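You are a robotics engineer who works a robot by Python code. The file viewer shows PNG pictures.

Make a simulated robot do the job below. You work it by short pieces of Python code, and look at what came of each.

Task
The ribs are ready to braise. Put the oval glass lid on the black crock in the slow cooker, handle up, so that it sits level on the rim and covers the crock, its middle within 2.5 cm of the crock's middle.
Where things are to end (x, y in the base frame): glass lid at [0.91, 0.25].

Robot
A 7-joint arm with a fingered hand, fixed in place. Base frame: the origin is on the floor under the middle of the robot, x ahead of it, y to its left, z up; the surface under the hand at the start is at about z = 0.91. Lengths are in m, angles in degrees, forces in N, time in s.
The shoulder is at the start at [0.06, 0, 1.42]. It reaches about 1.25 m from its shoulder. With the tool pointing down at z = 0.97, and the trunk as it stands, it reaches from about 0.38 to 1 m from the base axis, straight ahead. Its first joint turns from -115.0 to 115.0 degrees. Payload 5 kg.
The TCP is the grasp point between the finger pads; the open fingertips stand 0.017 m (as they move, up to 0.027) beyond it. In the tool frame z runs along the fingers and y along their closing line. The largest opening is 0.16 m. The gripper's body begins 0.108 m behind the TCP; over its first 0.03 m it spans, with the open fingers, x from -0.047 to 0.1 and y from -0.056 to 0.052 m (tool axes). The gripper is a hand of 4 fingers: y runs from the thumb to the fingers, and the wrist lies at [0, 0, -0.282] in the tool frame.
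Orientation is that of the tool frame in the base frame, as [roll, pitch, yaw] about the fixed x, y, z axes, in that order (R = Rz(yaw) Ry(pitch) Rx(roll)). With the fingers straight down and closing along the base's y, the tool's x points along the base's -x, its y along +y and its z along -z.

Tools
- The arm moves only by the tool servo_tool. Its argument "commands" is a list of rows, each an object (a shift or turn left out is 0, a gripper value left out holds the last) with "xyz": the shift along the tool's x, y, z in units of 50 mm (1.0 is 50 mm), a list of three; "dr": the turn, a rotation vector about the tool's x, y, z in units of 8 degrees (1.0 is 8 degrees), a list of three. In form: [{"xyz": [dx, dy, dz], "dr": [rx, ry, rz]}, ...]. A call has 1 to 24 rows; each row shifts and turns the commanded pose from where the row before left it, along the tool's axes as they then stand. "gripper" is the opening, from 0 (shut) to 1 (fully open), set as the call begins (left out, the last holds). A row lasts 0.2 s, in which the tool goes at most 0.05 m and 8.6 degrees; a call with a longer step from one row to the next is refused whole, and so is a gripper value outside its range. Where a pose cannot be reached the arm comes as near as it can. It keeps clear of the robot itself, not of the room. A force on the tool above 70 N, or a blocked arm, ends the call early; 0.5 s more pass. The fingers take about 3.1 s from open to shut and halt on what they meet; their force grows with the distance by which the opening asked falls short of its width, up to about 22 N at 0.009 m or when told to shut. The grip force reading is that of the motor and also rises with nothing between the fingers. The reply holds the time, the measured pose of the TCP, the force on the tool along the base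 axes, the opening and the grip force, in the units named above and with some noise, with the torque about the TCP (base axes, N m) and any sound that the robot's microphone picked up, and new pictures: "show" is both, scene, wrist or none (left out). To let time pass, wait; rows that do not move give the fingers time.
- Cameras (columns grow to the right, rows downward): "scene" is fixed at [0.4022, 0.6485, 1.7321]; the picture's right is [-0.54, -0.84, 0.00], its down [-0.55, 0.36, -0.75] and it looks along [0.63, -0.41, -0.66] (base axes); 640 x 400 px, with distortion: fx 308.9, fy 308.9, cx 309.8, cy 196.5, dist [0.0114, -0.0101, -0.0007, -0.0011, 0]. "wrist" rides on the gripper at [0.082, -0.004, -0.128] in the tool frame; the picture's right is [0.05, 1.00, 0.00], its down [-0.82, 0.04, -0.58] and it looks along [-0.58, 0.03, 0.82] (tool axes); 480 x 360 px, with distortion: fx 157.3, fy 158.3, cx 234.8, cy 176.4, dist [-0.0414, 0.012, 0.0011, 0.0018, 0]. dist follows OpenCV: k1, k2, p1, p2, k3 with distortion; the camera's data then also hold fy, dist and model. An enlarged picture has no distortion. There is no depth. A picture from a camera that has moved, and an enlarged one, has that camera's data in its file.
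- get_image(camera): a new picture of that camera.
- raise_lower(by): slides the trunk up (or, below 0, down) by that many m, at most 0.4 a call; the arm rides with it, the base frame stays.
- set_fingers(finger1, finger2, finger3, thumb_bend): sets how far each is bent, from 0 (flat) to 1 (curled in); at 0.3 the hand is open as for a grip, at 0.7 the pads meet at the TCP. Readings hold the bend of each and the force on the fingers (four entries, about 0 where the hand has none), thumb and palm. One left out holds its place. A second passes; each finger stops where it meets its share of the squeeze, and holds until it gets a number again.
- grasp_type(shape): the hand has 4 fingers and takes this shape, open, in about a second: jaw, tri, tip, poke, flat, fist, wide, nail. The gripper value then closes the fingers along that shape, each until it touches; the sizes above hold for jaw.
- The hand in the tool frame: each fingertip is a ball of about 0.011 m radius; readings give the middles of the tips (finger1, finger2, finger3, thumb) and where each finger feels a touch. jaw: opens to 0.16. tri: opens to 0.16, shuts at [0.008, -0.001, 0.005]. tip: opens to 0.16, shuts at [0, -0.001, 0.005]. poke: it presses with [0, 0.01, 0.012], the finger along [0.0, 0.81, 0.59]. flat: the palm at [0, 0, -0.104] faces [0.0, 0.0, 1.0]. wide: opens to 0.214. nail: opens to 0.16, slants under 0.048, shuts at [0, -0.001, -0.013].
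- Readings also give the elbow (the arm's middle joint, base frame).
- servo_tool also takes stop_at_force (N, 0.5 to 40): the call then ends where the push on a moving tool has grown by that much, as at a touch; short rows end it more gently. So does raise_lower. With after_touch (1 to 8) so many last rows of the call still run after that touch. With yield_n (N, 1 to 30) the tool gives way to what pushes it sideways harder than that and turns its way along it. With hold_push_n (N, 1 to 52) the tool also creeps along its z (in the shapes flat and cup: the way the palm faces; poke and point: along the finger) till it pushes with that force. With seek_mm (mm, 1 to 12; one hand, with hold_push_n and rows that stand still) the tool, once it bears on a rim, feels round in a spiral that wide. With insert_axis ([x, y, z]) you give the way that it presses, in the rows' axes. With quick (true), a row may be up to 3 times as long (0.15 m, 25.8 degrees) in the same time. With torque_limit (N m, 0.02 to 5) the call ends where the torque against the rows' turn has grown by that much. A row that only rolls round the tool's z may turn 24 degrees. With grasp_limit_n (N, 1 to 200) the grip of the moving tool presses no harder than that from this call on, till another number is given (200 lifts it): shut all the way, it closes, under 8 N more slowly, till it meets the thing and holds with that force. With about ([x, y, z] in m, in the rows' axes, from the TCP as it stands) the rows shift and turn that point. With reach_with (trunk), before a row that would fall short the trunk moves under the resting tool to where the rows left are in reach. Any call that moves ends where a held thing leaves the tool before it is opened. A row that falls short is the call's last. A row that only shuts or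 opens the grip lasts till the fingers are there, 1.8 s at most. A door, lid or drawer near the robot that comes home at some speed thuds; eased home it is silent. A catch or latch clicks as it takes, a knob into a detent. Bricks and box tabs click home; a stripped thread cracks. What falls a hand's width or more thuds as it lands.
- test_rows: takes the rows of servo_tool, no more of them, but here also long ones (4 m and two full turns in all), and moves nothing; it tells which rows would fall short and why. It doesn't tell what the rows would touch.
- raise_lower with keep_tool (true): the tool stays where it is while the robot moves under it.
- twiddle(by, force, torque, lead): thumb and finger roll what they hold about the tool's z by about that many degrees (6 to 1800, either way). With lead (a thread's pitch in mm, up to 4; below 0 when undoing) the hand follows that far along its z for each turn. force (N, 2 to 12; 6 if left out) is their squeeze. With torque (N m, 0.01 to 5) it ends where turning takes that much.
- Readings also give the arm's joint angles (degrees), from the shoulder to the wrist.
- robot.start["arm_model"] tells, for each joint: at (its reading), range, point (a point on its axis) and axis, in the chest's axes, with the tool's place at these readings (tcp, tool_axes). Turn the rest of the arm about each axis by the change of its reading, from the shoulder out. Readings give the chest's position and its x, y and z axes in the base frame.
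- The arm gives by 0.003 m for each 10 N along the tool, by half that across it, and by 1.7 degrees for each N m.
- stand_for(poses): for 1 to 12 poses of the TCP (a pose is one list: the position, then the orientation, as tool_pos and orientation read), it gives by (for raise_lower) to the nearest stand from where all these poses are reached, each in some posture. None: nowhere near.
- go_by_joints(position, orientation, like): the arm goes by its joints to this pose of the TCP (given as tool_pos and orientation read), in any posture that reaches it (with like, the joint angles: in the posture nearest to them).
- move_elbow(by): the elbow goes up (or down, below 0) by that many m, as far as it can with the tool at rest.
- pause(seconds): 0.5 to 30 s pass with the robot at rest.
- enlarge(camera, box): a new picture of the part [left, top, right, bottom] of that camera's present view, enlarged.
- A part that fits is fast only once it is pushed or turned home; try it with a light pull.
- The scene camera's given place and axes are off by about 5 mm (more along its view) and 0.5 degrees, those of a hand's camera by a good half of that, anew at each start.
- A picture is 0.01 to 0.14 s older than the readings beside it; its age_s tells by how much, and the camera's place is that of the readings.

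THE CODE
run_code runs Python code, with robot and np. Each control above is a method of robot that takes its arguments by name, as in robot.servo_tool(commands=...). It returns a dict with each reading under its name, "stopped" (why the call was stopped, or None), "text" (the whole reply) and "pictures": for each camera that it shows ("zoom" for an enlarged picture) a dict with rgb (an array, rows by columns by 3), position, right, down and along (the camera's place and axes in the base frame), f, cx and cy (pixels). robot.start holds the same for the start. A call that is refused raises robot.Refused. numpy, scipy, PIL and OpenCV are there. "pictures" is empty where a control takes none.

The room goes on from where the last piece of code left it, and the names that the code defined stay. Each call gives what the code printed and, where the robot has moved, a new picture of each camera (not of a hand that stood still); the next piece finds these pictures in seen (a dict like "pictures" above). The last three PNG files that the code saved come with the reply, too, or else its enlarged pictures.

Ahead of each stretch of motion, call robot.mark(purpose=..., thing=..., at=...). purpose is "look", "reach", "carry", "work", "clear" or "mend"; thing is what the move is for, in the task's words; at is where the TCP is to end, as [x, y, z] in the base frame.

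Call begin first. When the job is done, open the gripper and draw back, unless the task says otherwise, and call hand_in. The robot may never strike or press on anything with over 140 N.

Request:
begin()

```text
The code runs in /workdir/runs/start0.
clock: 0.0
tool_pos: [0.6167, -0.402, 1.2886]
orientation: [179.9, 0.0, 180.0]
force: [0.1, -0.1, -0.5]
wrist_torque: [-0.02, 0.03, 0.02]
gripper_width: 0.16
grasp_force: 0.0
shape: jaw
bend: [0.3, 0.3, 0.3, 0.3]
finger forces: [0.0, 0.0, 0.0, 0.0, 0.1, 0.0]
fingertips: [[0.03, 0.0899, 0.0068], [-0.0007, 0.0893, 0.0072], [-0.0305, 0.0901, 0.0069], [0.0003, -0.0917, 0.0032]]
joint angles: [40.2, 31.8, 6.0, 96.7, -4.0, 51.7, -122.6]
elbow: [0.2928, -0.1889, 1.8213]
trunk travel left (down, up): [-0.775, 0.215]
chest position: [0.0001, -0.0002, 1.4195]
chest axes: [[1.0, -0.0002, -0.0001], [0.0002, 1.0, 0.0001], [0.0001, -0.0001, 1.0]]
at 0 s; pictures: scene, wrist
```

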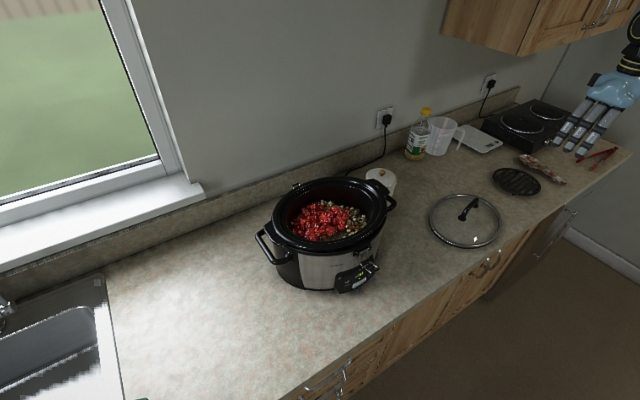

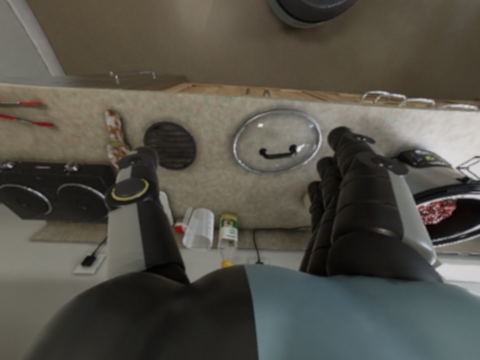

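```python
print(robot.start.keys())
for k,v in robot.start['pictures'].items():
    print(k,{a:b for a,b in v.items() if a!='rgb'})
print(robot.start['arm_model'])
z1=robot.enlarge(camera='scene',box=[415,180,515,260])
z2=robot.enlarge(camera='scene',box=[245,160,415,305])
z3=robot.enlarge(camera='wrist',box=[220,95,340,185])
for z in (z1,z2,z3):
    print({a:b for a,b in z['pictures']['zoom'].items() if a!='rgb'}, z['pictures']['zoom']['rgb'].shape)
```

```text
dict_keys(['stopped', 'text', 'clock', 'tool_pos', 'orientation', 'force', 'wrist_torque', 'gripper_width', 'grasp_force', 'shape', 'bend', 'finger forces', 'fingertips', 'joint angles', 'elbow', 'trunk travel left (down, up)', 'chest position', 'chest axes', 'pictures', 'arm_model'])
scene {'position': array([0.4022, 0.6485, 1.7321]), 'right': array([-0.5432, -0.8396,  0.    ]), 'down': array([-0.5549,  0.359 , -0.7504]), 'along': array([ 0.6301, -0.4076, -0.6609]), 'f': 308.9, 'cx': 309.8, 'cy': 196.5, 'fy': 308.9, 'dist': array([ 0.0114, -0.0101, -0.0007, -0.0011,  0.    ]), 'model': 'radial', 'age_s': 0.124}
wrist {'position': array([ 0.5381, -0.406 ,  1.4152]), 'right': array([-0.0503,  0.9987,  0.0013]), 'down': array([0.8156, 0.0403, 0.5772]), 'along': array([ 0.5765,  0.0301, -0.8166]), 'f': 157.3, 'cx': 234.8, 'cy': 176.4, 'fy': 158.3, 'dist': array([-0.0414,  0.012 ,  0.0011,  0.0018,  0.    ]), 'model': 'radial', 'age_s': 0.036}
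{'at': [40.21, 31.79, 5.96, 96.72, -4.02, 51.7, -122.63], 'range': [[-112.0, 112.0], [-18.0, 155.0], [-147.0, 147.0], [2.0, 147.0], [-164.0, 164.0], [-115.0, 115.0], [-172.0, 172.0]], 'point': [[0.0599, 0.0001, -0.0999], [0.0599, 0.0001, 0.0001], [0.1201, -0.0508, 0.1274], [0.2915, -0.1898, 0.4018], [0.4098, -0.2692, 0.3443], [0.6168, -0.4019, 0.1501], [0.6168, -0.4019, 0.0801]], 'axis': [[0.0001, -0.0001, -1.0], [0.6456, 0.7637, 0.0], [0.4022, -0.34, 0.8501], [0.5747, 0.8166, 0.0547], [0.6608, -0.4235, -0.6197], [0.5394, 0.842, -0.0003], [0.0, -0.0003, -1.0]], 'slides': [False, False, False, False, False, False, False], 'tcp': [0.6168, -0.402, -0.1316], 'tool_axes': [[-1.0, 0.0002, 0.0], [0.0002, 1.0, -0.0003], [0.0, -0.0003, -1.0]]}
{'position': array([0.4022, 0.6485, 1.7321]), 'right': array([-0.5432, -0.8396,  0.    ]), 'down': array([-0.5549,  0.359 , -0.7504]), 'along': array([ 0.6301, -0.4076, -0.6609]), 'f': 1532.2, 'cx': -449.5, 'cy': 81.7, 'age_s': 0.124} (397, 640, 3)
{'position': array([0.4022, 0.6485, 1.7321]), 'right': array([-0.5432, -0.8396,  0.    ]), 'down': array([-0.5549,  0.359 , -0.7504]), 'along': array([ 0.6301, -0.4076, -0.6609]), 'f': 845.8, 'cx': 264.5, 'cy': 99.7, 'age_s': 0.124} (397, 640, 3)
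{'position': array([ 0.5381, -0.406 ,  1.4152]), 'right': array([-0.0503,  0.9987,  0.0013]), 'down': array([0.8156, 0.0403, 0.5772]), 'along': array([ 0.5765,  0.0301, -0.8166]), 'f': 616.2, 'cx': 58.9, 'cy': 324.6, 'age_s': 0.036} (358, 480, 3)
at 0 s; pictures: 002_zoom.png, 003_zoom.png, 004_zoom.png
```

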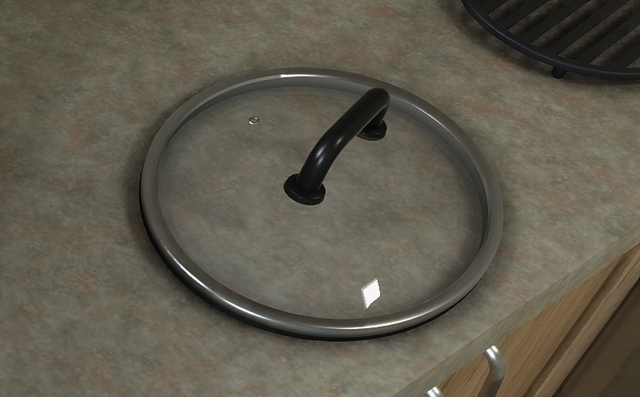

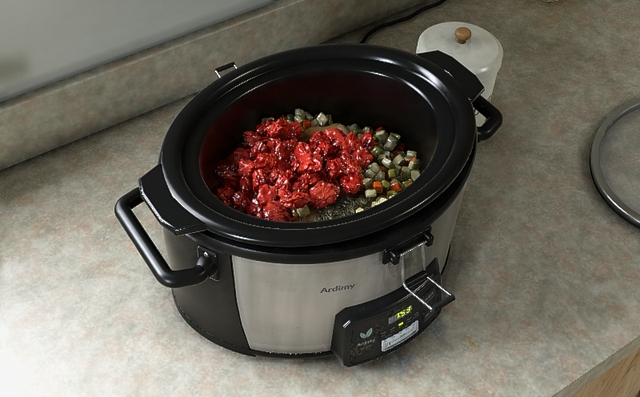

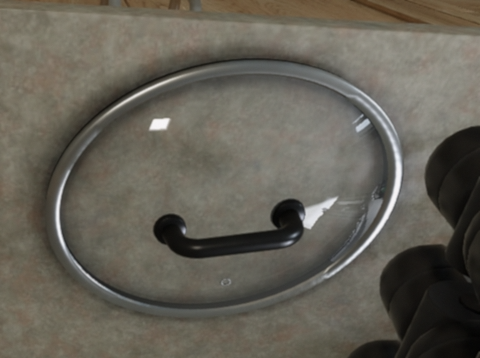

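```python
import cv2
from PIL import Image
Z1,Z2,Z3=[z['pictures']['zoom'] for z in (z1,z2,z3)]
def ray(c,u,v):
    if 'dist' in c and c.get('dist') is not None:
        K=np.array([[c['f'],0,c['cx']],[0,c.get('fy',c['f']),c['cy']],[0,0,1.]])
        x,y=cv2.undistortPoints(np.array([[[u,v]]],float),K,np.array(c['dist'],float))[0,0]
    else:
        x=(u-c['cx'])/c['f']; y=(v-c['cy'])/c.get('fy',c['f'])
    d=np.array(c['right'])*x+np.array(c['down'])*y+np.array(c['along'])
    return np.array(c['position'],float), d/np.linalg.norm(d)
def onz(c,u,v,z):
    p,d=ray(c,u,v); return p+d*(z-p[2])/d[2]
def tri(*obs):
    A=np.zeros((3,3));b=np.zeros(3);rs=[]
    for c,u,v in obs:
        p,d=ray(c,u,v);M=np.eye(3)-np.outer(d,d);A+=M;b+=M@p;rs.append((p,M))
    X=np.linalg.solve(A,b)
    return X,[float(np.linalg.norm(M@(X-p))) for p,M in rs]
def proj(c,X):
    X=np.atleast_2d(X)-np.array(c['position'])
    P=np.stack([X@np.array(c['right']),X@np.array(c['down']),X@np.array(c['along'])],1)
    if 'dist' in c:
        K=np.array([[c['f'],0,c['cx']],[0,c.get('fy',c['f']),c['cy']],[0,0,1.]])
        return cv2.projectPoints(P,np.zeros(3),np.zeros(3),K,np.array(c['dist'],float))[0][:,0]
    return np.stack([c['cx']+c['f']*P[:,0]/P[:,2],c['cy']+c.get('fy',c['f'])*P[:,1]/P[:,2]],1)
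np.set_printoptions(precision=4,suppress=True)
print('footL',tri((Z1,304,189),(Z3,288,213)))
print('footR',tri((Z1,370,128),(Z3,170,228)))
print('vent',tri((Z1,253.5,120.5),(Z3,226,282)))
a=robot.enlarge(camera='scene',box=[445,188,490,228])['pictures']['zoom']
b=robot.enlarge(camera='scene',box=[265,168,395,262])['pictures']['zoom']
c=robot.enlarge(camera='wrist',box=[250,135,305,170])['pictures']['zoom']
Z4,Z5,Z6=a,b,c
for z in (a,b,c): print({k:v for k,v in z.items() if k in('f','cx','cy')},z['rgb'].shape)
```

```text
footL (array([ 0.747 , -0.21  ,  0.9597]), [0.005514691428516843, 0.005514691428516904])
footR (array([ 0.7623, -0.3036,  0.961 ]), [0.003640387854901224, 0.003640387854901303])
vent (array([ 0.8162, -0.2449,  0.9545]), [0.004830193560447441, 0.004830193560447209])
{'f': 3070.9, 'cx': -1246.8, 'cy': 83.6} (397, 640, 3)
{'f': 1304.3, 'cx': 234.5, 'cy': 120.1} (397, 640, 3)
{'f': 1360.0, 'cx': -131.7, 'cy': 386.4} (358, 480, 3)
at 0 s; pictures: 005_zoom.png, 006_zoom.png, 007_zoom.png
```

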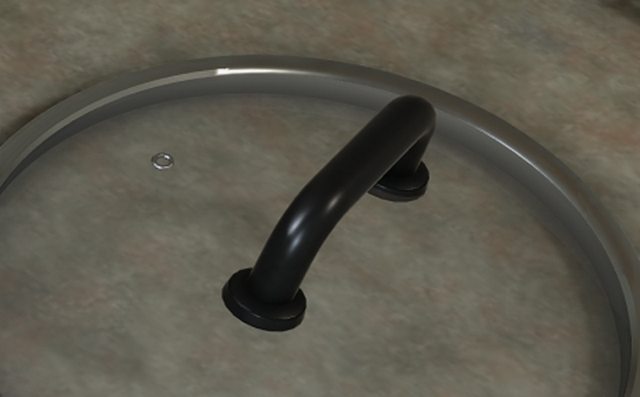

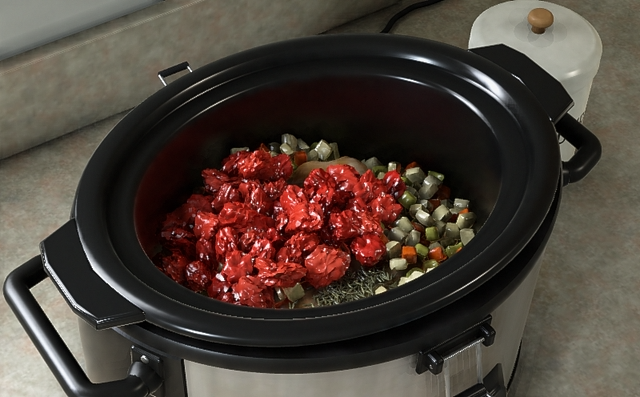

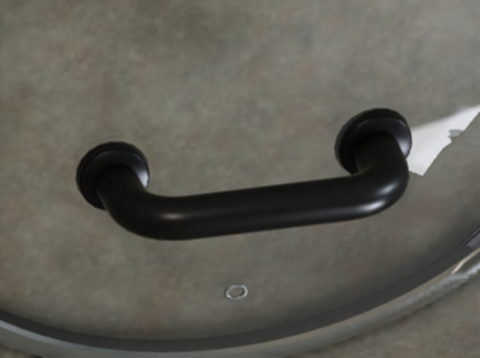

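```python
from scipy.optimize import least_squares
L1=[(141,185),(150,143),(175,108),(215,82),(260,70),(300,67),(350,73),(400,88),(450,118),(485,160),(502,205),(497,250),(470,293),(420,324),(350,336),(290,330),(230,305),(180,265),(150,225)]
L3=[(47,205),(55,165),(85,125),(130,92),(185,68),(245,59),(300,66),(350,85),(388,120),(402,160),(395,205),(365,250),(320,285),(260,310),(190,318),(130,308),(85,285),(57,250)]
def fitell(P):
    P=np.array(P)[:,:2]
    (cx,cy),(w,h),ang=cv2.fitEllipse((P*1000).astype(np.float32))
    if w>h: a,b,t=w/2,h/2,ang
    else: a,b,t=h/2,w/2,ang+90
    return np.array([cx/1000,cy/1000,a/1000,b/1000,t%180])
for z in (0.91,0.92,0.93,0.94,0.95):
    print(z,fitell([onz(Z1,*p,z) for p in L1]),fitell([onz(Z3,*p,z) for p in L3]))
def save(c,name,scale=2,gamma=0.6,pts=None):
    im=(255*(c['rgb']/255.)**gamma).astype(np.uint8)
    im=cv2.resize(im,None,fx=scale,fy=scale,interpolation=cv2.INTER_CUBIC)
    if pts is not None:
        for u,v in pts: cv2.circle(im,(int(round((u+.5)*scale-.5)),int(round((v+.5)*scale-.5))),1,(0,255,0),-1)
    Image.fromarray(im).save(name)
save(Z5,'crock.png'); save(Z1,'l1.png',pts=L1); save(Z3,'l3.png',pts=L3)
```

```text
0.91 [  0.7693  -0.2785   0.1559   0.1211 103.9899] [ 0.7589 -0.2513  0.1542  0.1208 97.2545]
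0.92 [  0.7648  -0.2672   0.154    0.1196 103.9899] [ 0.7545 -0.2544  0.1512  0.1184 97.2545]
0.93 [  0.7603  -0.2559   0.1521   0.1181 103.9898] [ 0.7502 -0.2574  0.1481  0.116  97.2545]
0.94 [  0.7559  -0.2447   0.1502   0.1167 103.9899] [ 0.7458 -0.2605  0.1451  0.1136 97.2545]
0.95 [  0.7514  -0.2334   0.1483   0.1152 103.9899] [ 0.7414 -0.2636  0.142   0.1112 97.2545]
at 0 s; pictures: crock.png, l1.png, l3.png
```

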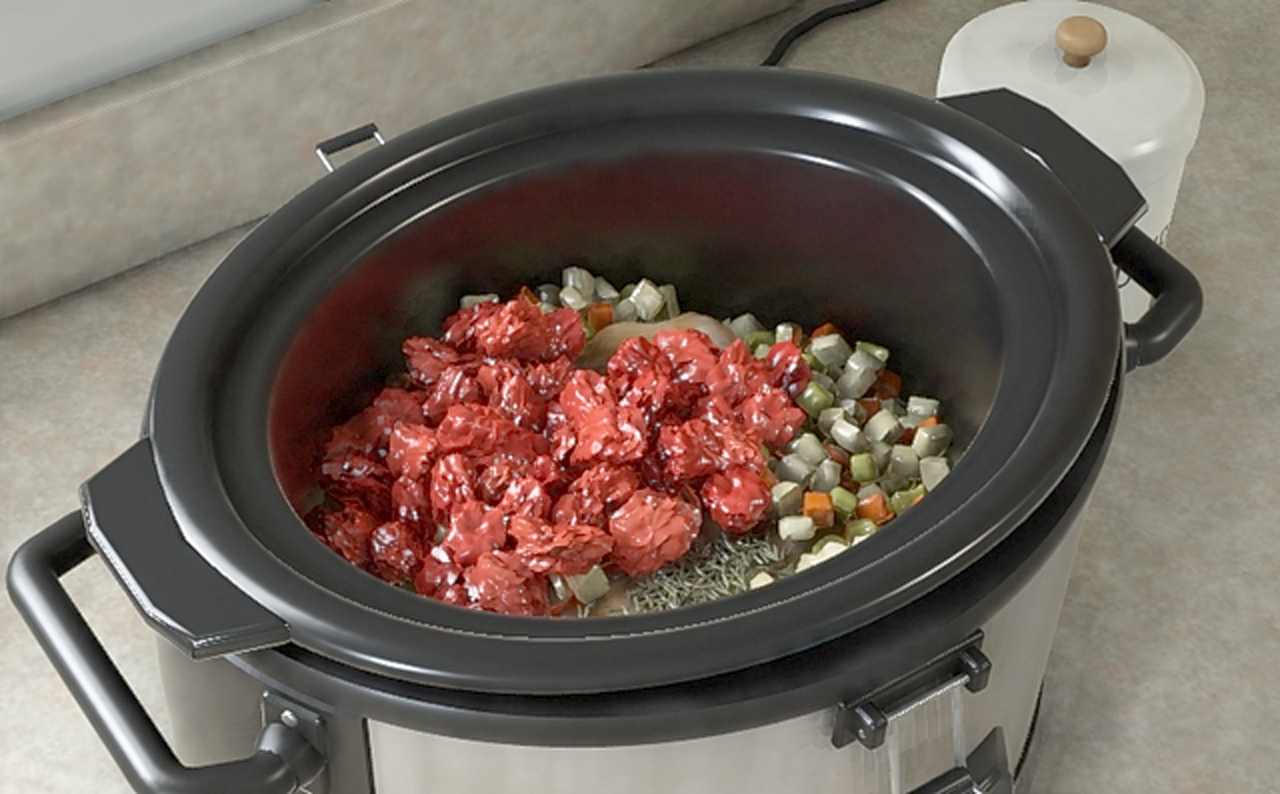

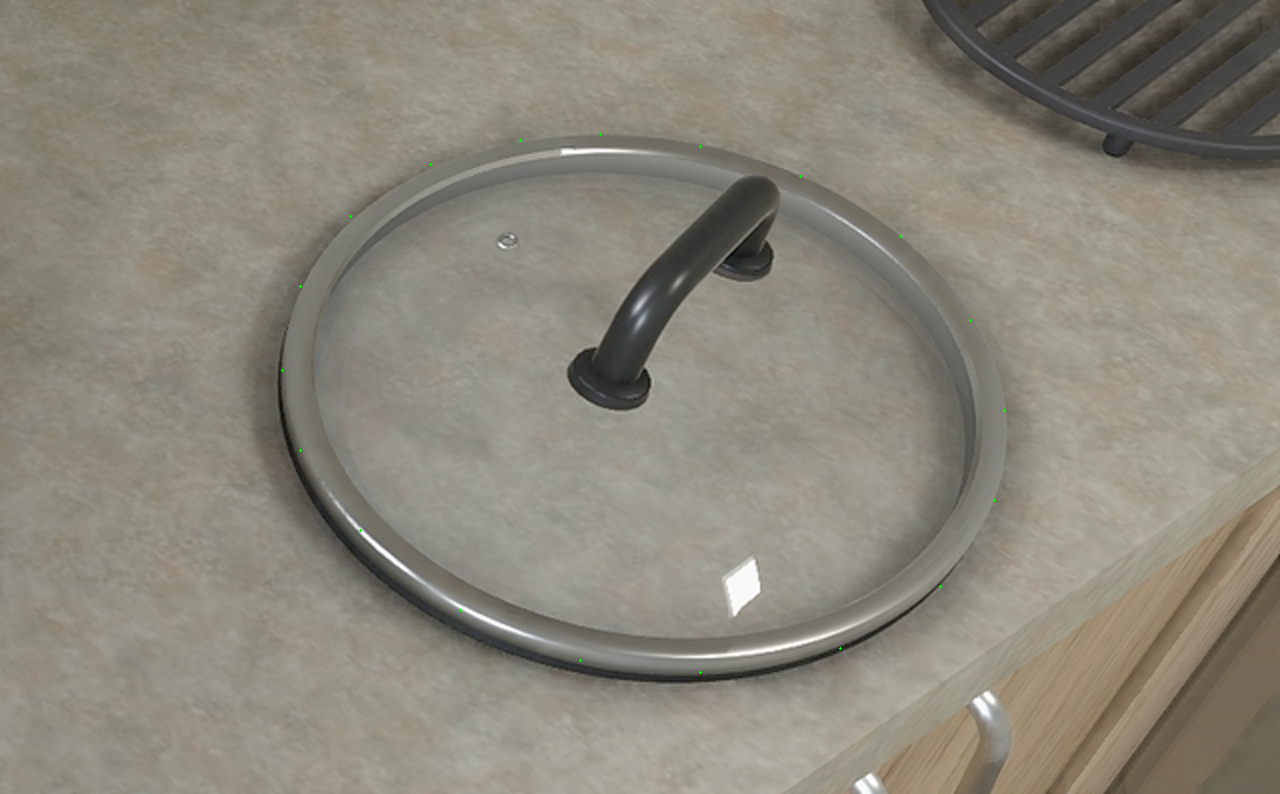

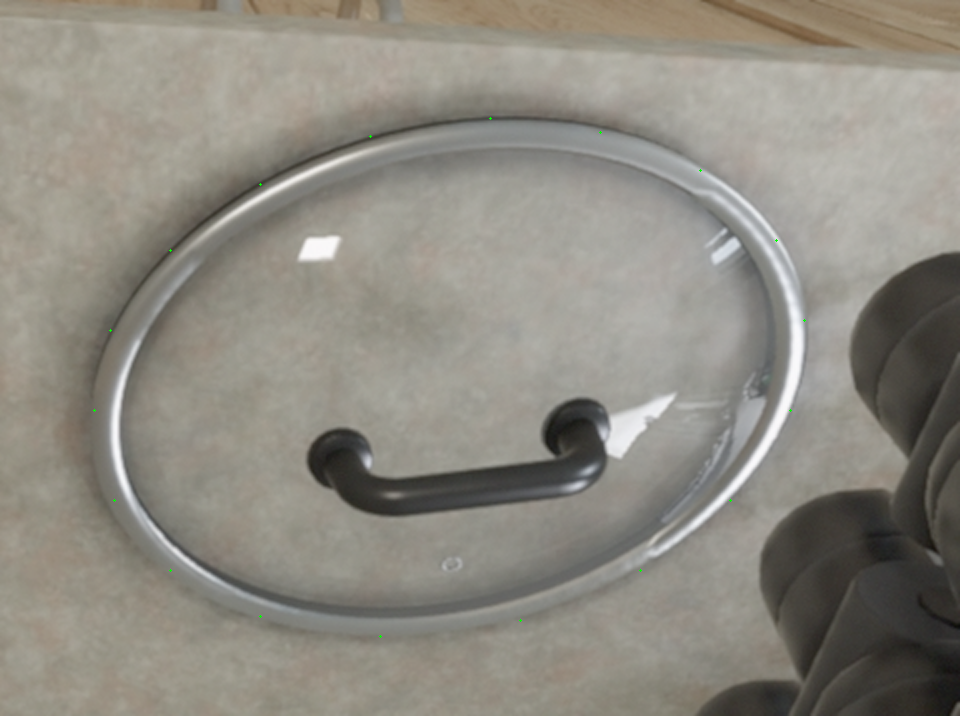

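```python
Cout=[(149,425),(160,360),(200,290),(270,213),(350,162),(450,113),(550,84),(650,69),(760,66),(860,78),(950,104),(1030,152),(1090,220),(1115,280),(1121,340),(1105,410),(1060,480),(990,550),(900,608),(800,650),(700,677),(600,693),(500,692),(400,676),(300,645)]
Cout=[((u+.5)/2-.5,(v+.5)/2-.5) for u,v in Cout]
Cin=[(270,430),(280,370),(320,305),(390,240),(480,190),(580,160),(680,149),(780,153),(860,175),(930,215),(985,275),(1001,340),(990,410),(950,470),(290,500),(340,553)]
Cin=[((u+.5)/2-.5,(v+.5)/2-.5) for u,v in Cin]
for z in (1.08,1.10,1.11,1.12,1.13,1.14,1.15,1.16):
    print(z,fitell([onz(Z5,*p,z) for p in Cout]),fitell([onz(Z5,*p,z) for p in Cin]))
# crock ears
for z in (1.12,1.13):
    e=[onz(Z5,(u+.5)/2-.5,(v+.5)/2-.5,z) for u,v in [(82,487),(193,645),(1003,88),(1146,203),(148,437),(288,627),(938,98),(1108,240)]]
    print(z,np.array(e))
    m1=(e[0]+e[1])/2;m2=(e[2]+e[3])/2
    print((m1+m2)/2,np.degrees(np.arctan2(*(m1-m2)[[1,0]])))
print('feet',tri((Z4,264,296),(Z6,373,141)),tri((Z4,398,178),(Z6,113,174)),tri((Z4,162.5,160.5),(Z6,236,292)))
# bar: centre line in both
for (u,v) in [(170,217),(200,215),(260,208),(320,201),(350,197)]:
    p,d=ray(Z6,u,v)
    p0,d0=ray(Z4,320,202);_,d1=ray(Z4,398,115);n=np.cross(d0,d1)
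    t=((p0-p)@n)/(d@n);print(p+t*d,t)
zw=robot.enlarge(camera='wrist',box=[380,130,480,260])['pictures']['zoom']; ZW=zw
```

```text
1.08 [ 0.9442  0.2218  0.1892  0.1485 91.8994] [ 0.9348  0.23    0.1404  0.1114 91.4845]
1.1 [ 0.9276  0.2349  0.1834  0.144  91.8993] [ 0.9185  0.2428  0.1361  0.108  91.4845]
1.11 [ 0.9193  0.2414  0.1805  0.1417 91.8994] [ 0.9103  0.2492  0.134   0.1062 91.4845]
1.12 [ 0.911   0.248   0.1776  0.1394 91.8993] [ 0.9021  0.2556  0.1318  0.1045 91.4845]
1.13 [ 0.9026  0.2545  0.1747  0.1371 91.8993] [ 0.894   0.2621  0.1297  0.1028 91.4845]
1.14 [ 0.8943  0.2611  0.1718  0.1349 91.8994] [ 0.8858  0.2685  0.1275  0.1011 91.4845]
1.15 [ 0.886   0.2676  0.1689  0.1326 91.8994] [ 0.8776  0.2749  0.1254  0.0994 91.4845]
1.16 [ 0.8777  0.2741  0.166   0.1303 91.8993] [ 0.8695  0.2813  0.1232  0.0977 91.4845]
1.12 [[0.9529 0.4402 1.12  ]
 [0.8761 0.4414 1.12  ]
 [0.9493 0.0529 1.12  ]
 [0.8704 0.0548 1.12  ]
 [0.9613 0.4121 1.12  ]
 [0.8666 0.4138 1.12  ]
 [0.9581 0.0777 1.12  ]
 [0.8629 0.0804 1.12  ]]
[0.9122 0.2473 1.12  ] 89.31511088467172
1.13 [[0.9439 0.4436 1.13  ]
 [0.8683 0.4448 1.13  ]
 [0.9404 0.0626 1.13  ]
 [0.8628 0.0645 1.13  ]
 [0.9522 0.4159 1.13  ]
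 [0.859  0.4176 1.13  ]
 [0.949  0.087  1.13  ]
 [0.8554 0.0897 1.13  ]]
[0.9039 0.2539 1.13  ] 89.31511088467172
feet (array([ 0.7473, -0.2105,  0.9604]), [0.005670438226922114, 0.00567043822692233]) (array([ 0.7619, -0.3038,  0.9611]), [0.003040316190698184, 0.003040316190698153]) (array([ 0.8163, -0.2453,  0.9545]), [0.005001943995866882, 0.005001943995866871])
[ 0.7746 -0.2802  0.9622] 0.526307287186478
[ 0.7718 -0.27    0.9649] 0.525270953374001
[ 0.7669 -0.2489  0.9667] 0.5274853074503589
[ 0.7621 -0.2281  0.9684] 0.5305295458687929
[ 0.7598 -0.2176  0.9687] 0.5329490866640814
at 0 s; pictures: 008_zoom.png
```

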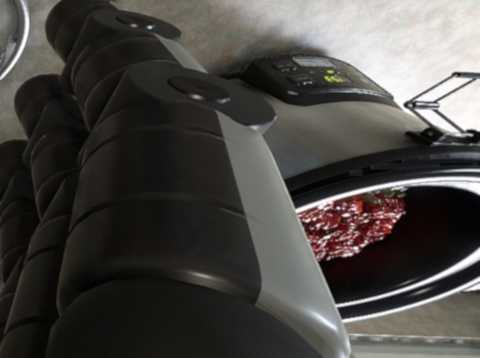

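```python
from scipy.spatial.transform import Rotation as Rot, Slerp
f1=onz(Z6,373,141,0.9605);f2=onz(Z6,113,174,0.9605);print(f1,f2,(f1+f2)/2,np.degrees(np.arctan2(*(f1-f2)[[1,0]])))
n=np.cross(f1-f2,[0,0,1]);n/=np.linalg.norm(n)
for (u,v) in [(170,217),(200,215),(260,208),(320,201),(350,197),(260,186),(260,231)]:
    p,d=ray(Z6,u,v);t=((f1-p)@n)/(d@n);print((u,v),p+t*d,t)
g1=onz(Z4,264,296,0.9605);g2=onz(Z4,398,178,0.9605);print(g1,g2,(g1+g2)/2,np.degrees(np.arctan2(*(g1-g2)[[1,0]])))
def Rm(o): return Rot.from_euler('xyz',o,degrees=True)
def rows_for(p0,R0,poses):
    rows=[];p=np.array(p0,float);R=R0
    for q,Rq in poses:
        rows.append({'xyz':(R.inv().apply(np.array(q)-p)/0.05).tolist(),'dr':(np.degrees((R.inv()*Rq).as_rotvec())/8).tolist()})
        p=np.array(q,float);R=Rq
    return rows
def ease(n):
    s=np.arange(1,n+1)/n
    return 0.5*s+0.5*(3*s**2-2*s**3)
def line(p0,R0,p1,R1,n):
    sl=Slerp([0,1],Rot.concatenate([R0,R1]))
    return [(np.array(p0)+(np.array(p1)-np.array(p0))*s,sl(min(s,1))) for s in ease(n)]
def Rdown(head):  # head: heading of the tool's x axis
    return Rm([180,0,head])
st=robot.start
p0=np.array(st['tool_pos']);R0=Rm(st['orientation'])
print(Rdown(99).as_matrix())
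pre=np.array([0.752,-0.257,1.085])
rows=rows_for(p0,R0,[(pre,Rdown(99)),([0.752,-0.257,0.99],Rdown(99)),([0.76,-0.25,1.26],Rdown(99)),([0.91,0.25,1.26],Rdown(90)),([0.91,0.25,1.17],Rdown(90))])
print(robot.test_rows(commands=rows)['text'])
print(robot.stand_for(poses=[[0.752,-0.257,0.99,180,0,99],[0.91,0.25,1.28,180,0,90],[0.91,0.25,1.17,180,0,90]])['text'])
```

```text
[ 0.741  -0.2116  0.9605] [ 0.7588 -0.3039  0.9605] [ 0.7499 -0.2578  0.9605] 100.92986355273925
(170, 217) [ 0.7562 -0.29    0.9976] 0.4851935704780142
(200, 215) [ 0.7543 -0.2802  0.9988] 0.48577499590174084
(260, 208) [ 0.7504 -0.2602  0.9991] 0.4893858500637397
(320, 201) [ 0.7466 -0.2404  0.9994] 0.4937697640224948
(350, 197) [ 0.7447 -0.2305  0.9992] 0.49655144948515
(260, 186) [ 0.7497 -0.2567  0.9835] 0.5033965995331185
(260, 231) [ 0.7511 -0.2637  1.0144] 0.4756114959677948
[ 0.7534 -0.213   0.9605] [ 0.7656 -0.3062  0.9605] [ 0.7595 -0.2596  0.9605] 97.40976287012128
[[-0.1564  0.9877  0.    ]
 [ 0.9877  0.1564  0.    ]
 [ 0.      0.     -1.    ]]
every row is in reach
fingertips at the last pose, as now bent (base frame): [[1.0, 0.28, 1.161], [1.0, 0.25, 1.161], [1.0, 0.22, 1.161], [0.818, 0.25, 1.164]]
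by: 0.0
at 0 s; pictures: scene, wrist
```

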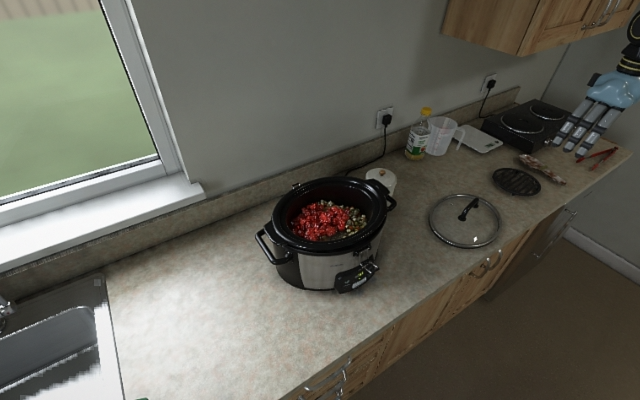

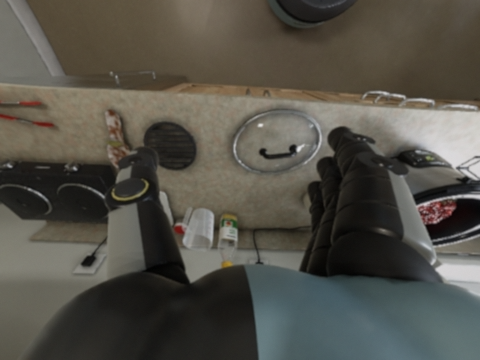

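```python
S=seen['scene']
def onx(c,u,v,x):
    p,d=ray(c,u,v); return p+d*(x-p[0])/d[0]
print('counter front',onz(S,400,315,0.91),onz(S,520,232,0.91))
print('counter back',onz(S,250,207,0.91),onz(S,400,148,0.91))
for xw in (1.2,1.25):
    c=onx(S,440,33,xw);print('cab wall corner',c,'front corner',onz(S,520,56,c[2]))
for z in (1.0,1.05,1.1): print('jar knob',onz(S,382,172,z))
```

```text
counter front [0.6264 0.2021 0.91  ] [ 0.6188 -0.3826  0.91  ]
counter back [1.2601 0.3694 0.91  ] [ 1.2475 -0.4245  0.91  ]
cab wall corner [ 1.2    -0.4435  1.4274] front corner [ 0.889  -0.4354  1.4274]
cab wall corner [ 1.25   -0.512   1.4083] front corner [ 0.9195 -0.5034  1.4083]
jar knob [ 1.0682 -0.1212  1.    ]
jar knob [ 1.0227 -0.0686  1.05  ]
jar knob [ 0.9772 -0.016   1.1   ]
at 0 s; pictures: none, as the robot has not moved
```

```python
def state(r):
    return np.array(r['tool_pos']),Rm(r['orientation'])
poses=line(p0,R0,[0.752,-0.258,1.075],Rdown(99.5),13)
rows=rows_for(p0,R0,poses)
print(max(np.linalg.norm(r['xyz']) for r in rows),max(np.linalg.norm(r['dr']) for r in rows))
robot.mark(purpose='reach',thing='glass lid',at=[0.752,-0.258,0.995])
r=robot.servo_tool(commands=rows,gripper=0.42,show='both')
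print(r['text'])
W1=r['pictures']['wrist']
```

```text
0.5589070761717735 0.9664036683708177
clock: 3.1
tool_pos: [0.7524, -0.2586, 1.0726]
orientation: [-179.9, 0.4, 99.5]
force: [0.2, 0.0, -0.2]
wrist_torque: [0.0, -0.03, 0.03]
gripper_width: 0.0666
grasp_force: 0.0
shape: jaw
bend: [0.53, 0.53, 0.53, 0.53]
finger forces: [0.0, 0.0, 0.0, 0.0, 0.0, 0.1]
fingertips: [[0.0306, 0.0436, 0.0069], [0.0001, 0.0441, 0.0073], [-0.0301, 0.0446, 0.0074], [-0.0002, -0.047, 0.0038]]
joint angles: [12.5, 52.9, -11.6, 89.8, 14.4, 38.6, -40.3]
elbow: [0.4725, -0.0997, 1.6853]
joints allow a turn about the tool's z of: [240.0, -180.0]
trunk travel left (down, up): [-0.775, 0.215]
chest position: [-0.0002, -0.0, 1.4196]
chest axes: [[1.0, 0.0, 0.0002], [0.0, 1.0, -0.0001], [-0.0002, 0.0001, 1.0]]
at 3 s; pictures: scene, wrist
```

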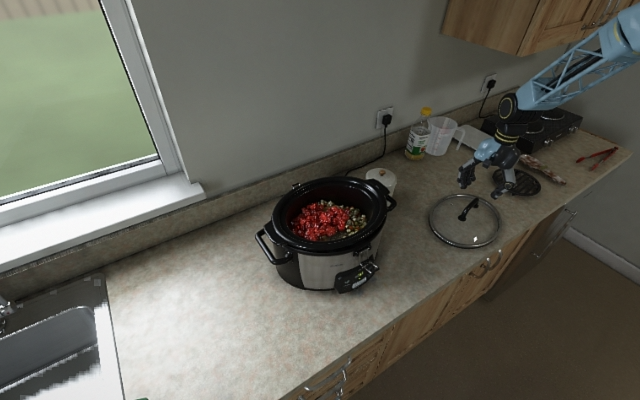

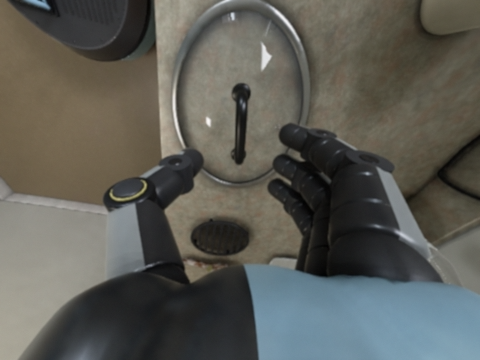

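```python
Z7=robot.enlarge(camera='wrist',box=[185,75,305,170])['pictures']['zoom']
Z8=robot.enlarge(camera='wrist',box=[120,0,370,195])['pictures']['zoom']
Z9=robot.enlarge(camera='scene',box=[420,130,540,255])['pictures']['zoom']
for z in (Z7,Z8,Z9): print({k:v for k,v in z.items() if k!='rgb'},z['rgb'].shape)
save(Z7,'z7.png');save(Z8,'z8.png');save(Z9,'z9.png')
```

```text
{'position': array([ 0.7371, -0.1779,  1.1996]), 'right': array([ 0.9766,  0.2153, -0.0027]), 'down': array([ 0.1765, -0.7934,  0.5825]), 'along': array([ 0.1233, -0.5693, -0.8128]), 'f': 583.2, 'cx': 201.9, 'cy': 382.0, 'age_s': 0.036} (358, 480, 3)
{'position': array([ 0.7371, -0.1779,  1.1996]), 'right': array([ 0.9766,  0.2153, -0.0027]), 'down': array([ 0.1765, -0.7934,  0.5825]), 'along': array([ 0.1233, -0.5693, -0.8128]), 'f': 279.3, 'cx': 223.1, 'cy': 324.9, 'age_s': 0.036} (358, 480, 3)
{'position': array([0.4022, 0.6485, 1.7321]), 'right': array([-0.5432, -0.8396,  0.    ]), 'down': array([-0.5549,  0.359 , -0.7504]), 'along': array([ 0.6301, -0.4076, -0.6609]), 'f': 981.5, 'cx': -220.6, 'cy': 210.8, 'age_s': 0.092} (397, 640, 3)
at 3 s; pictures: z7.png, z8.png, z9.png
```

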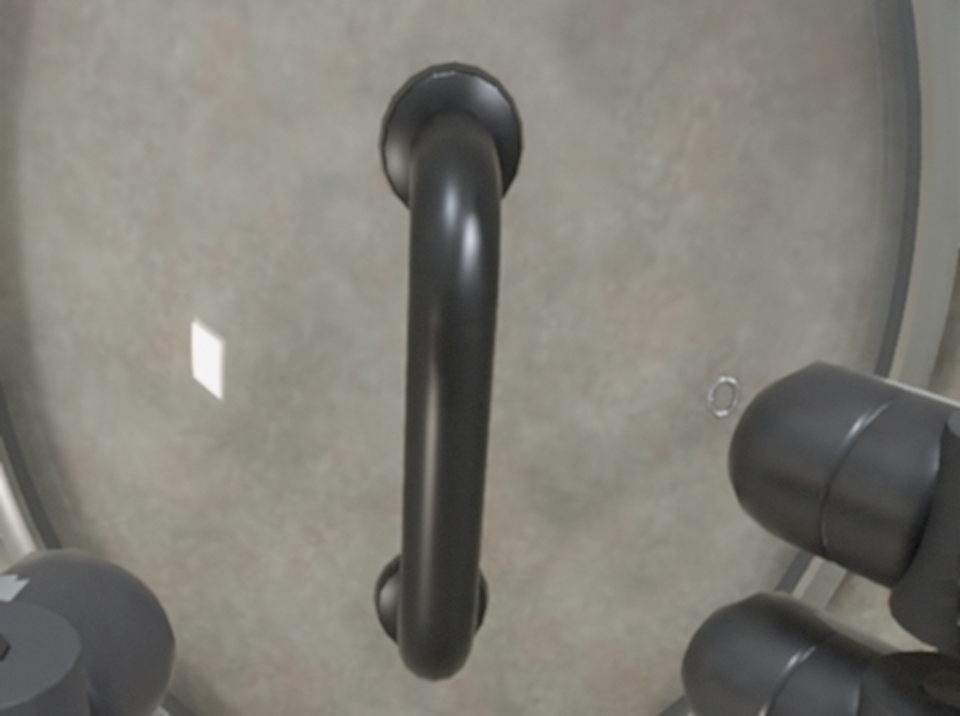

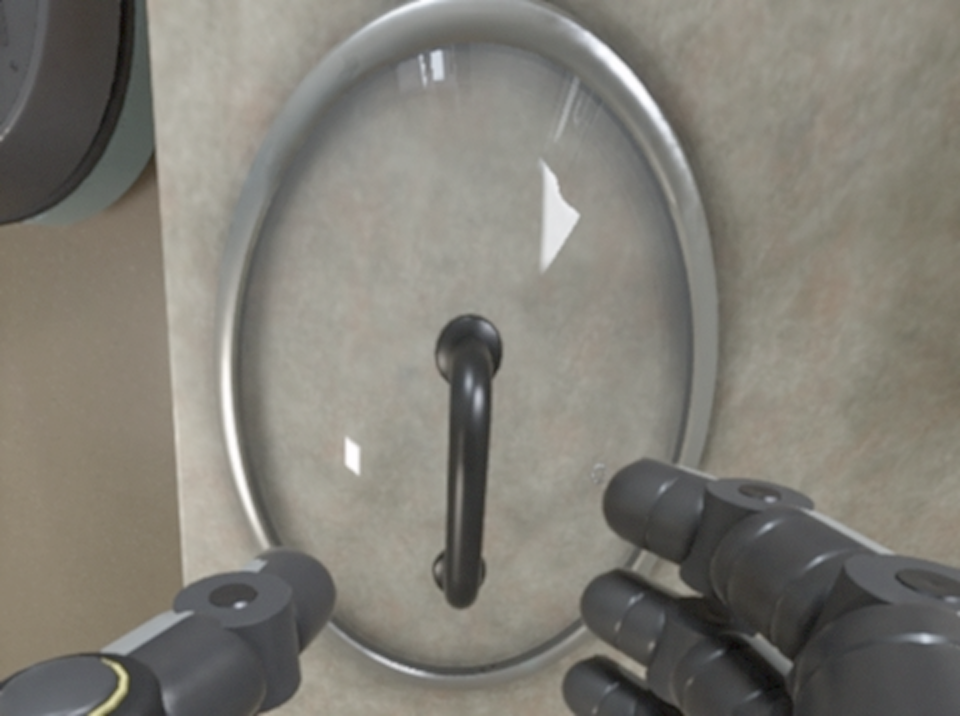

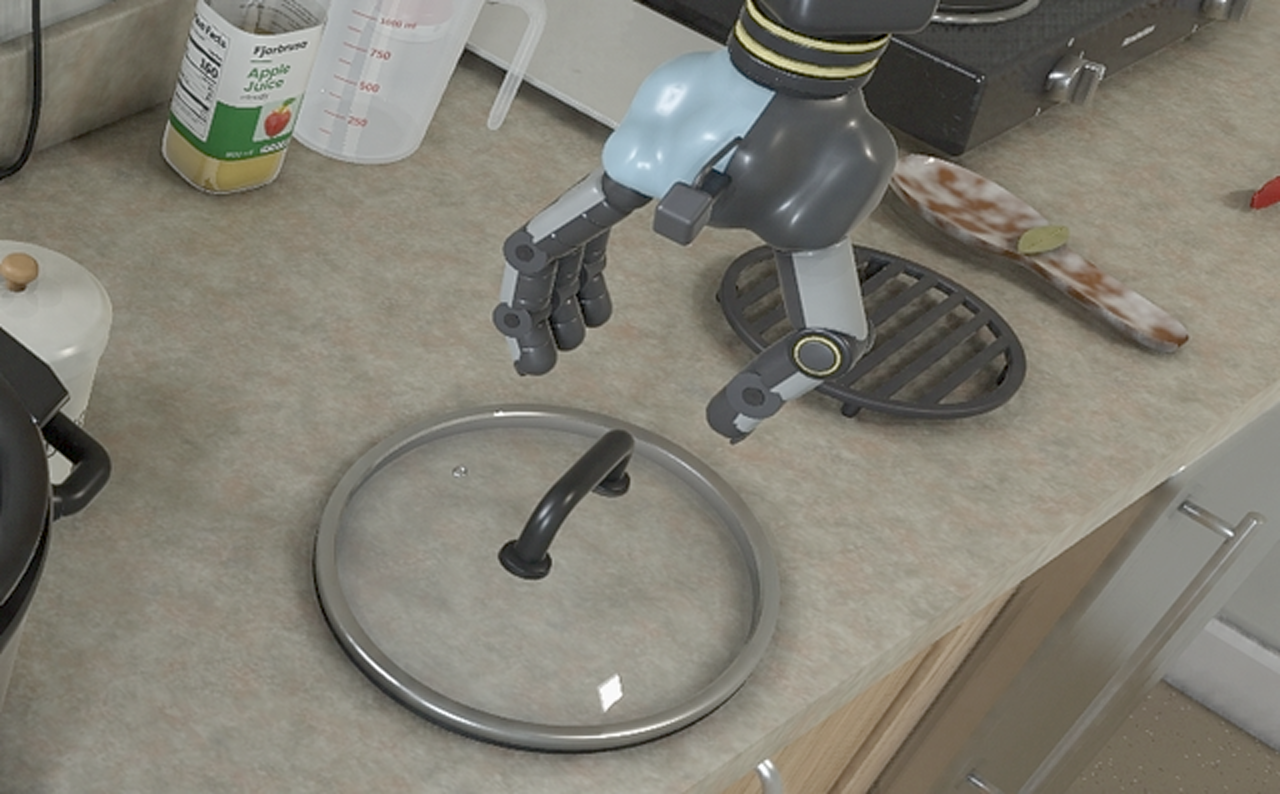

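```python
h=lambda u,v:((u+.5)/2-.5,(v+.5)/2-.5)
print('A',tri((Z7,*h(452,143)),(Z6,373,143)))
print('B',tri((Z7,*h(431,598)),(Z6,112,176)))
print('vent',tri((Z7,*h(724,396)),(Z6,236,292)))
print('A',tri((Z7,*h(452,143)),(Z4,264,299)))
print('B',tri((Z7,*h(431,598)),(Z4,398,180)))
for z in (0.955,0.96):
    a=onz(Z7,*h(452,143),z);b=onz(Z7,*h(431,598),z);print(z,a,b,(a+b)/2,np.degrees(np.arctan2(*(a-b)[[1,0]])),np.linalg.norm(a-b))
p,R=state(r)
tips=p+R.apply(np.array(r['fingertips']))
print(tips)
print('wrist',proj(Z8,tips)*2+.5)
print('scene',proj(Z9,tips)*2+.5)
for z in (0.995,1.0):
    a=onz(Z7,*h(454,260),z);b=onz(Z7,*h(440,600),z);print(z,a,b,np.degrees(np.arctan2(*(a-b)[[1,0]])), np.linalg.norm(onz(Z7,*h(406,400),z)-onz(Z7,*h(490,400),z)))
L8=[(220,380),(222,290),(242,190),(290,92),(350,33),(400,5),(560,6),(620,58),(680,150),(712,260),(718,350),(707,440),(580,638),(520,674),(460,687),(400,677),(340,640),(250,532),(230,465)]
for z in (0.92,0.925,0.93): print(z,fitell([onz(Z8,*h(*q),z) for q in L8]))
```

```text
A (array([ 0.7503, -0.2072,  0.9471]), [0.0028904039621695434, 0.0028904039621694575])
B (array([ 0.7683, -0.3025,  0.9488]), [0.0028629946143119817, 0.002862994614312098])
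vent (array([ 0.82  , -0.2431,  0.9439]), [0.0030483189077505418, 0.0030483189077508627])
A (array([ 0.7511, -0.2069,  0.9647]), [0.0005141194300286311, 0.000514119430028745])
B (array([ 0.7655, -0.2974,  0.9654]), [0.003411140378864378, 0.0034111403788643566])
0.955 [ 0.7522 -0.2079  0.955 ] [ 0.77  -0.301  0.955] [ 0.7611 -0.2545  0.955 ] 100.827890365957 0.09484357686795153
0.96 [ 0.7519 -0.2073  0.96  ] [ 0.7693 -0.2985  0.96  ] [ 0.7606 -0.2529  0.96  ] 100.82789036595702 0.09290482836288304
[[ 0.7903 -0.2213  1.0654]
 [ 0.7959 -0.2513  1.0652]
 [ 0.8014 -0.281   1.0653]
 [ 0.7061 -0.2666  1.0689]]
wrist [[617.9713 513.5478]
 [594.8357 616.1119]
 [576.7622 697.7009]
 [267.5518 609.1703]]
scene [[539.9827 370.4654]
 [566.5319 345.769 ]
 [592.2238 321.6065]
 [740.173  423.163 ]]
0.995 [ 0.7541 -0.2196  0.995 ] [ 0.7664 -0.281   0.995 ] 101.34300505707215 0.014808976004840798
1.0 [ 0.7537 -0.2186  1.    ] [ 0.7657 -0.2784  1.    ] 101.34300505707212 0.01444707532046056
0.92 [  0.7613  -0.253    0.1494   0.1162 100.9446]
0.925 [  0.7609  -0.2517   0.1467   0.1141 100.9446]
0.93 [  0.7605  -0.2504   0.144    0.1121 100.9446]
at 3 s; pictures: none, as the robot has not moved
```

```python
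ZA=robot.enlarge(camera='scene',box=[450,160,510,205])['pictures']['zoom']
ZB=robot.enlarge(camera='wrist',box=[160,110,320,220])['pictures']['zoom']
def savec(c,name,P,rad,scale=2,gamma=0.55):
    im=(255*(c['rgb']/255.)**gamma).astype(np.uint8)
    im=cv2.resize(im,None,fx=scale,fy=scale,interpolation=cv2.INTER_CUBIC)
    for X in P:
        X=np.array(X);d=X-c['position'];d/=np.linalg.norm(d)
        e1=np.cross(d,[0.3,0.5,0.1]);e1/=np.linalg.norm(e1);e2=np.cross(d,e1)
        t=np.linspace(0,2*np.pi,40)[:,None]
        for u,v in proj(c,X+rad*(np.cos(t)*e1+np.sin(t)*e2)): cv2.circle(im,(int(round((u+.5)*scale-.5)),int(round((v+.5)*scale-.5))),1,(0,255,0),-1)
    Image.fromarray(im).save(name)
savec(ZA,'za.png',tips,0.011);savec(ZB,'zb.png',tips,0.011)
print(proj(ZA,tips)*2+.5,proj(ZB,tips)*2+.5)
```

```text
[[362.6302 498.9015]
 [436.3621 430.3152]
 [507.7131 363.2116]
 [918.5941 645.2523]] [[734.8324 200.5142]
 [696.3972 370.9034]
 [666.3718 506.4469]
 [152.6819 359.3714]]
at 3 s; pictures: za.png, zb.png
```

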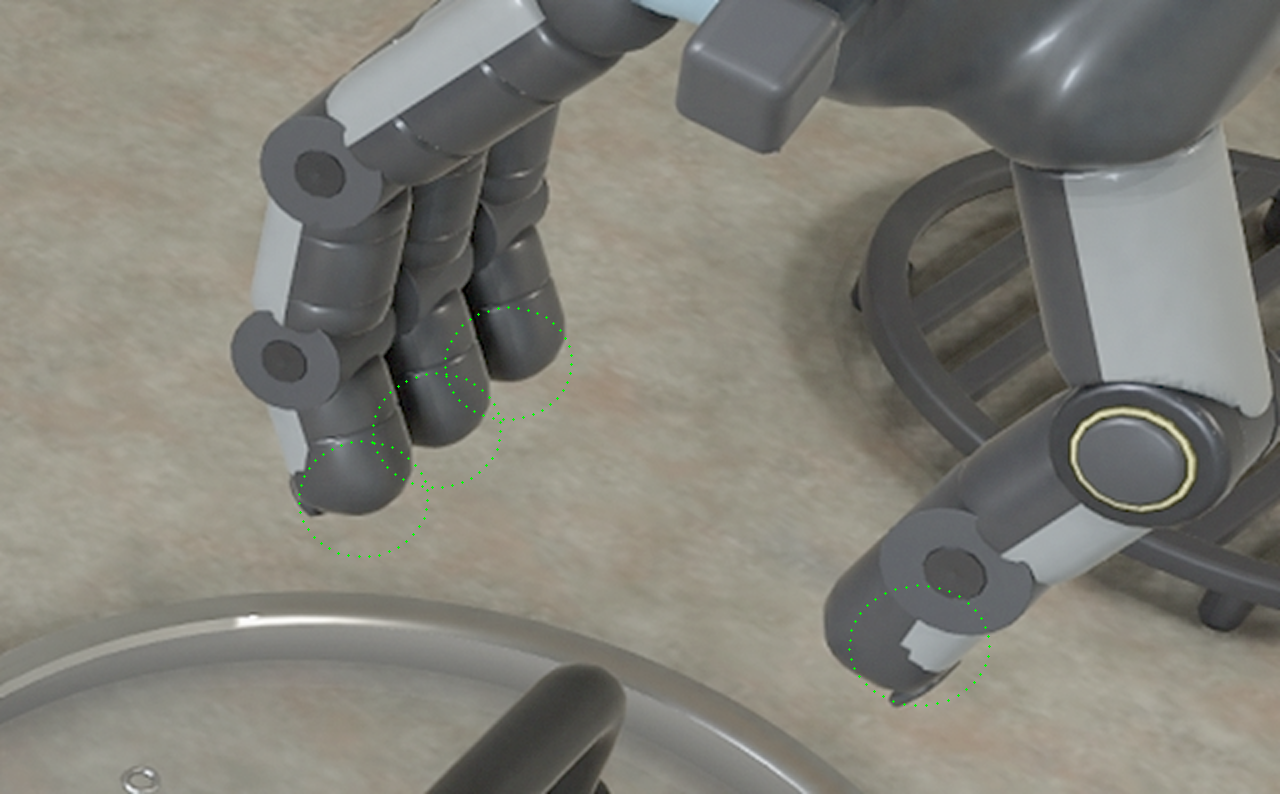

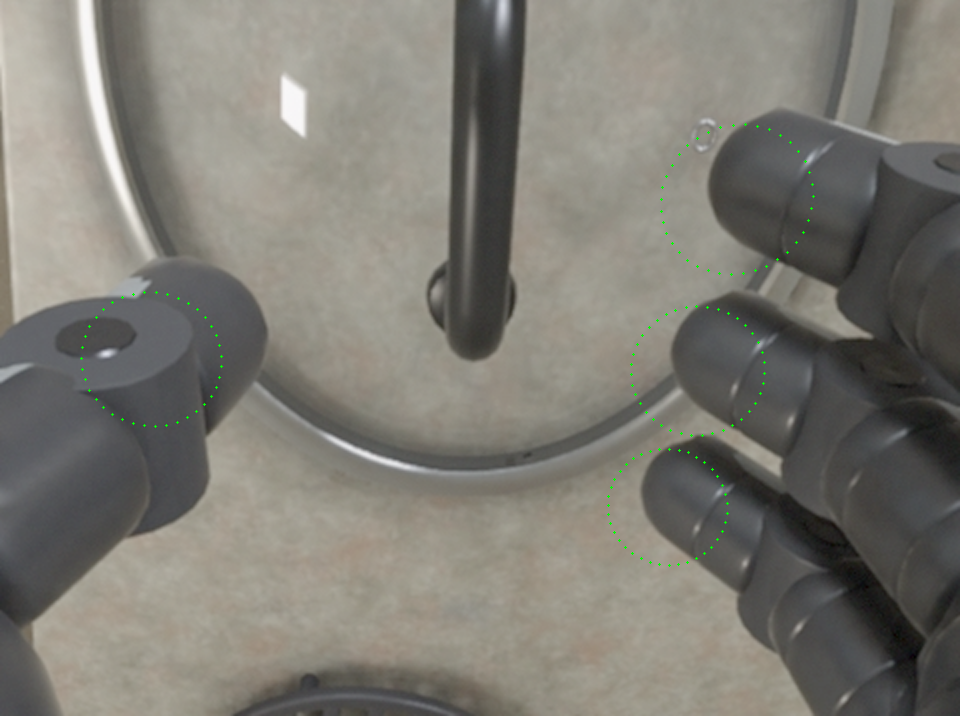

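```python
def corr(c,x,Rt=None):
    c=dict(c);t=np.array(x[:3]);w=np.array(x[3:6])
    if Rt is not None: t=Rt.apply(t);w=Rt.apply(w)
    Q=Rot.from_rotvec(w)
    c['position']=np.array(c['position'])+t
    for k in('right','down','along'): c[k]=Q.apply(np.array(c[k]))
    return c
R1=R
tipW=np.array([h(775,183),h(732,353),h(696,492),h(195,335)])
tipS=np.array([h(355,462),h(434,393),h(510,328),h(890,622)])
def res(x):
    xs,xw=x[:6],x[6:12];A,B,V=x[12:15],x[15:18],x[18:21]
    e=[]
    s4=corr(Z4,xs);w6=corr(Z6,xw,R0);w7=corr(Z7,xw,R1)
    e+=list(((proj(s4,[A,B,V])-[(264,298),(398,179),(162.5,160.5)])/3).ravel())
    e+=list(((proj(w6,[A,B,V])-[(373,143),(112,176),(236,292)])/3).ravel())
    e+=list(((proj(w7,[A,B,V])-[h(452,143),h(431,598),h(724,396)])/2).ravel())
    e+=list(((proj(corr(ZB,xw,R1),tips)-tipW)/4).ravel())
    e+=list(((proj(corr(ZA,xs),tips)-tipS)/4).ravel())
    e+=list(xs[:3]/0.005)+list(xs[3:]/np.radians(.5))+list(xw[:3]/0.003)+list(xw[3:]/np.radians(.3))
    e.append((A[2]-B[2])/0.0005)
    return np.array(e)
x0=np.r_[np.zeros(12),0.75,-0.21,0.955,0.765,-0.3,0.955,0.82,-0.245,0.95]
so=least_squares(res,x0);x=so.x;XS,XW=x[:6],x[6:12]
print(so.fun.round(1));print(XS,XW);A,B=x[12:15],x[15:18];print(A,B,(A+B)/2,np.degrees(np.arctan2(*(A-B)[[1,0]])),x[18:])
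n=np.cross(A-B,[0,0,1]);n/=np.linalg.norm(n)
w6=corr(Z6,XW,R0)
for (u,v) in [(200,215),(260,208),(320,201)]:
    pp,d=ray(w6,u,v);t=((A-pp)@n)/(d@n);print((u,v),pp+t*d,45/1360*t)
for z in (0.915,0.92,0.925): print(z,fitell([onz(corr(Z8,XW,R1),*h(*q),z) for q in L8]),fitell([onz(corr(Z3,XW,R0),*q,z) for q in L3]),fitell([onz(corr(Z1,XS),*q,z) for q in L1]))
s5=corr(Z5,XS)
for z in (1.10,1.11,1.115,1.12):
    print(z,fitell([onz(s5,*q,z) for q in Cout]),fitell([onz(s5,*q,z) for q in Cin]))
e=[onz(s5,*h(u,v),1.115) for u,v in [(82,487),(193,645),(1003,88),(1146,203)]]
m1=(e[0]+e[1])/2;m2=(e[2]+e[3])/2
print((m1+m2)/2,np.degrees(np.arctan2(*(m1-m2)[[1,0]])))
```

```text
[ 0.3  0.9 -1.9 -1.5  0.1  0.4  0.4  0.2  0.3 -1.2  0.2  0.2  0.5  0.4
 -1.4  0.5  0.1  0.3 -0.2 -0.4 -0.2 -0.1  0.1 -0.3 -0.8  0.6  0.3  0.5
 -0.2  0.6 -0.7  0.4  2.6 -1.  -1.   0.   0.1  0.2  0.8  0.6 -1.  -2.1
 -0.8 -0.4  0.4 -0.3  0.1]
[-0.0051  0.0001  0.0005  0.0015  0.0067  0.0055] [-0.0031 -0.0062 -0.0023 -0.0022  0.0021 -0.0017]
[ 0.7477 -0.2119  0.9539] [ 0.7643 -0.3069  0.9539] [ 0.756  -0.2594  0.9539] 99.94283978220746 [ 0.8175 -0.2475  0.9481]
(200, 215) [ 0.7601 -0.2828  0.9935] 0.016359355531468774
(260, 208) [ 0.7565 -0.2623  0.9931] 0.016508091250948972
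(320, 201) [ 0.7529 -0.2418  0.9928] 0.01668321943057648
0.915 [  0.7571  -0.2581   0.1531   0.1192 101.091 ] [ 0.7594 -0.2568  0.1535  0.12   97.2208] [  0.7599  -0.2658   0.1538   0.1197 103.585 ]
0.92 [  0.7566  -0.2568   0.1505   0.1171 101.0911] [ 0.7572 -0.2583  0.1519  0.1188 97.2208] [  0.7576  -0.2602   0.1528   0.119  103.585 ]
0.925 [  0.7562  -0.2555   0.1478   0.1151 101.091 ] [ 0.7551 -0.2599  0.1504  0.1176 97.2208] [  0.7554  -0.2546   0.1519   0.1183 103.585 ]
1.1 [ 0.9172  0.2412  0.1822  0.1424 91.6042] [ 0.9083  0.249   0.1352  0.1068 91.1782]
1.11 [ 0.909   0.2477  0.1793  0.1401 91.6042] [ 0.9002  0.2553  0.1331  0.1051 91.1782]
1.115 [ 0.9049  0.2509  0.1779  0.139  91.6042] [ 0.8962  0.2584  0.132   0.1042 91.1782]
1.12 [ 0.9008  0.2541  0.1764  0.1379 91.6042] [ 0.8921  0.2616  0.131   0.1034 91.1782]
[0.9063 0.2503 1.115 ] 89.56314636213155
at 3 s; pictures: none, as the robot has not moved
```

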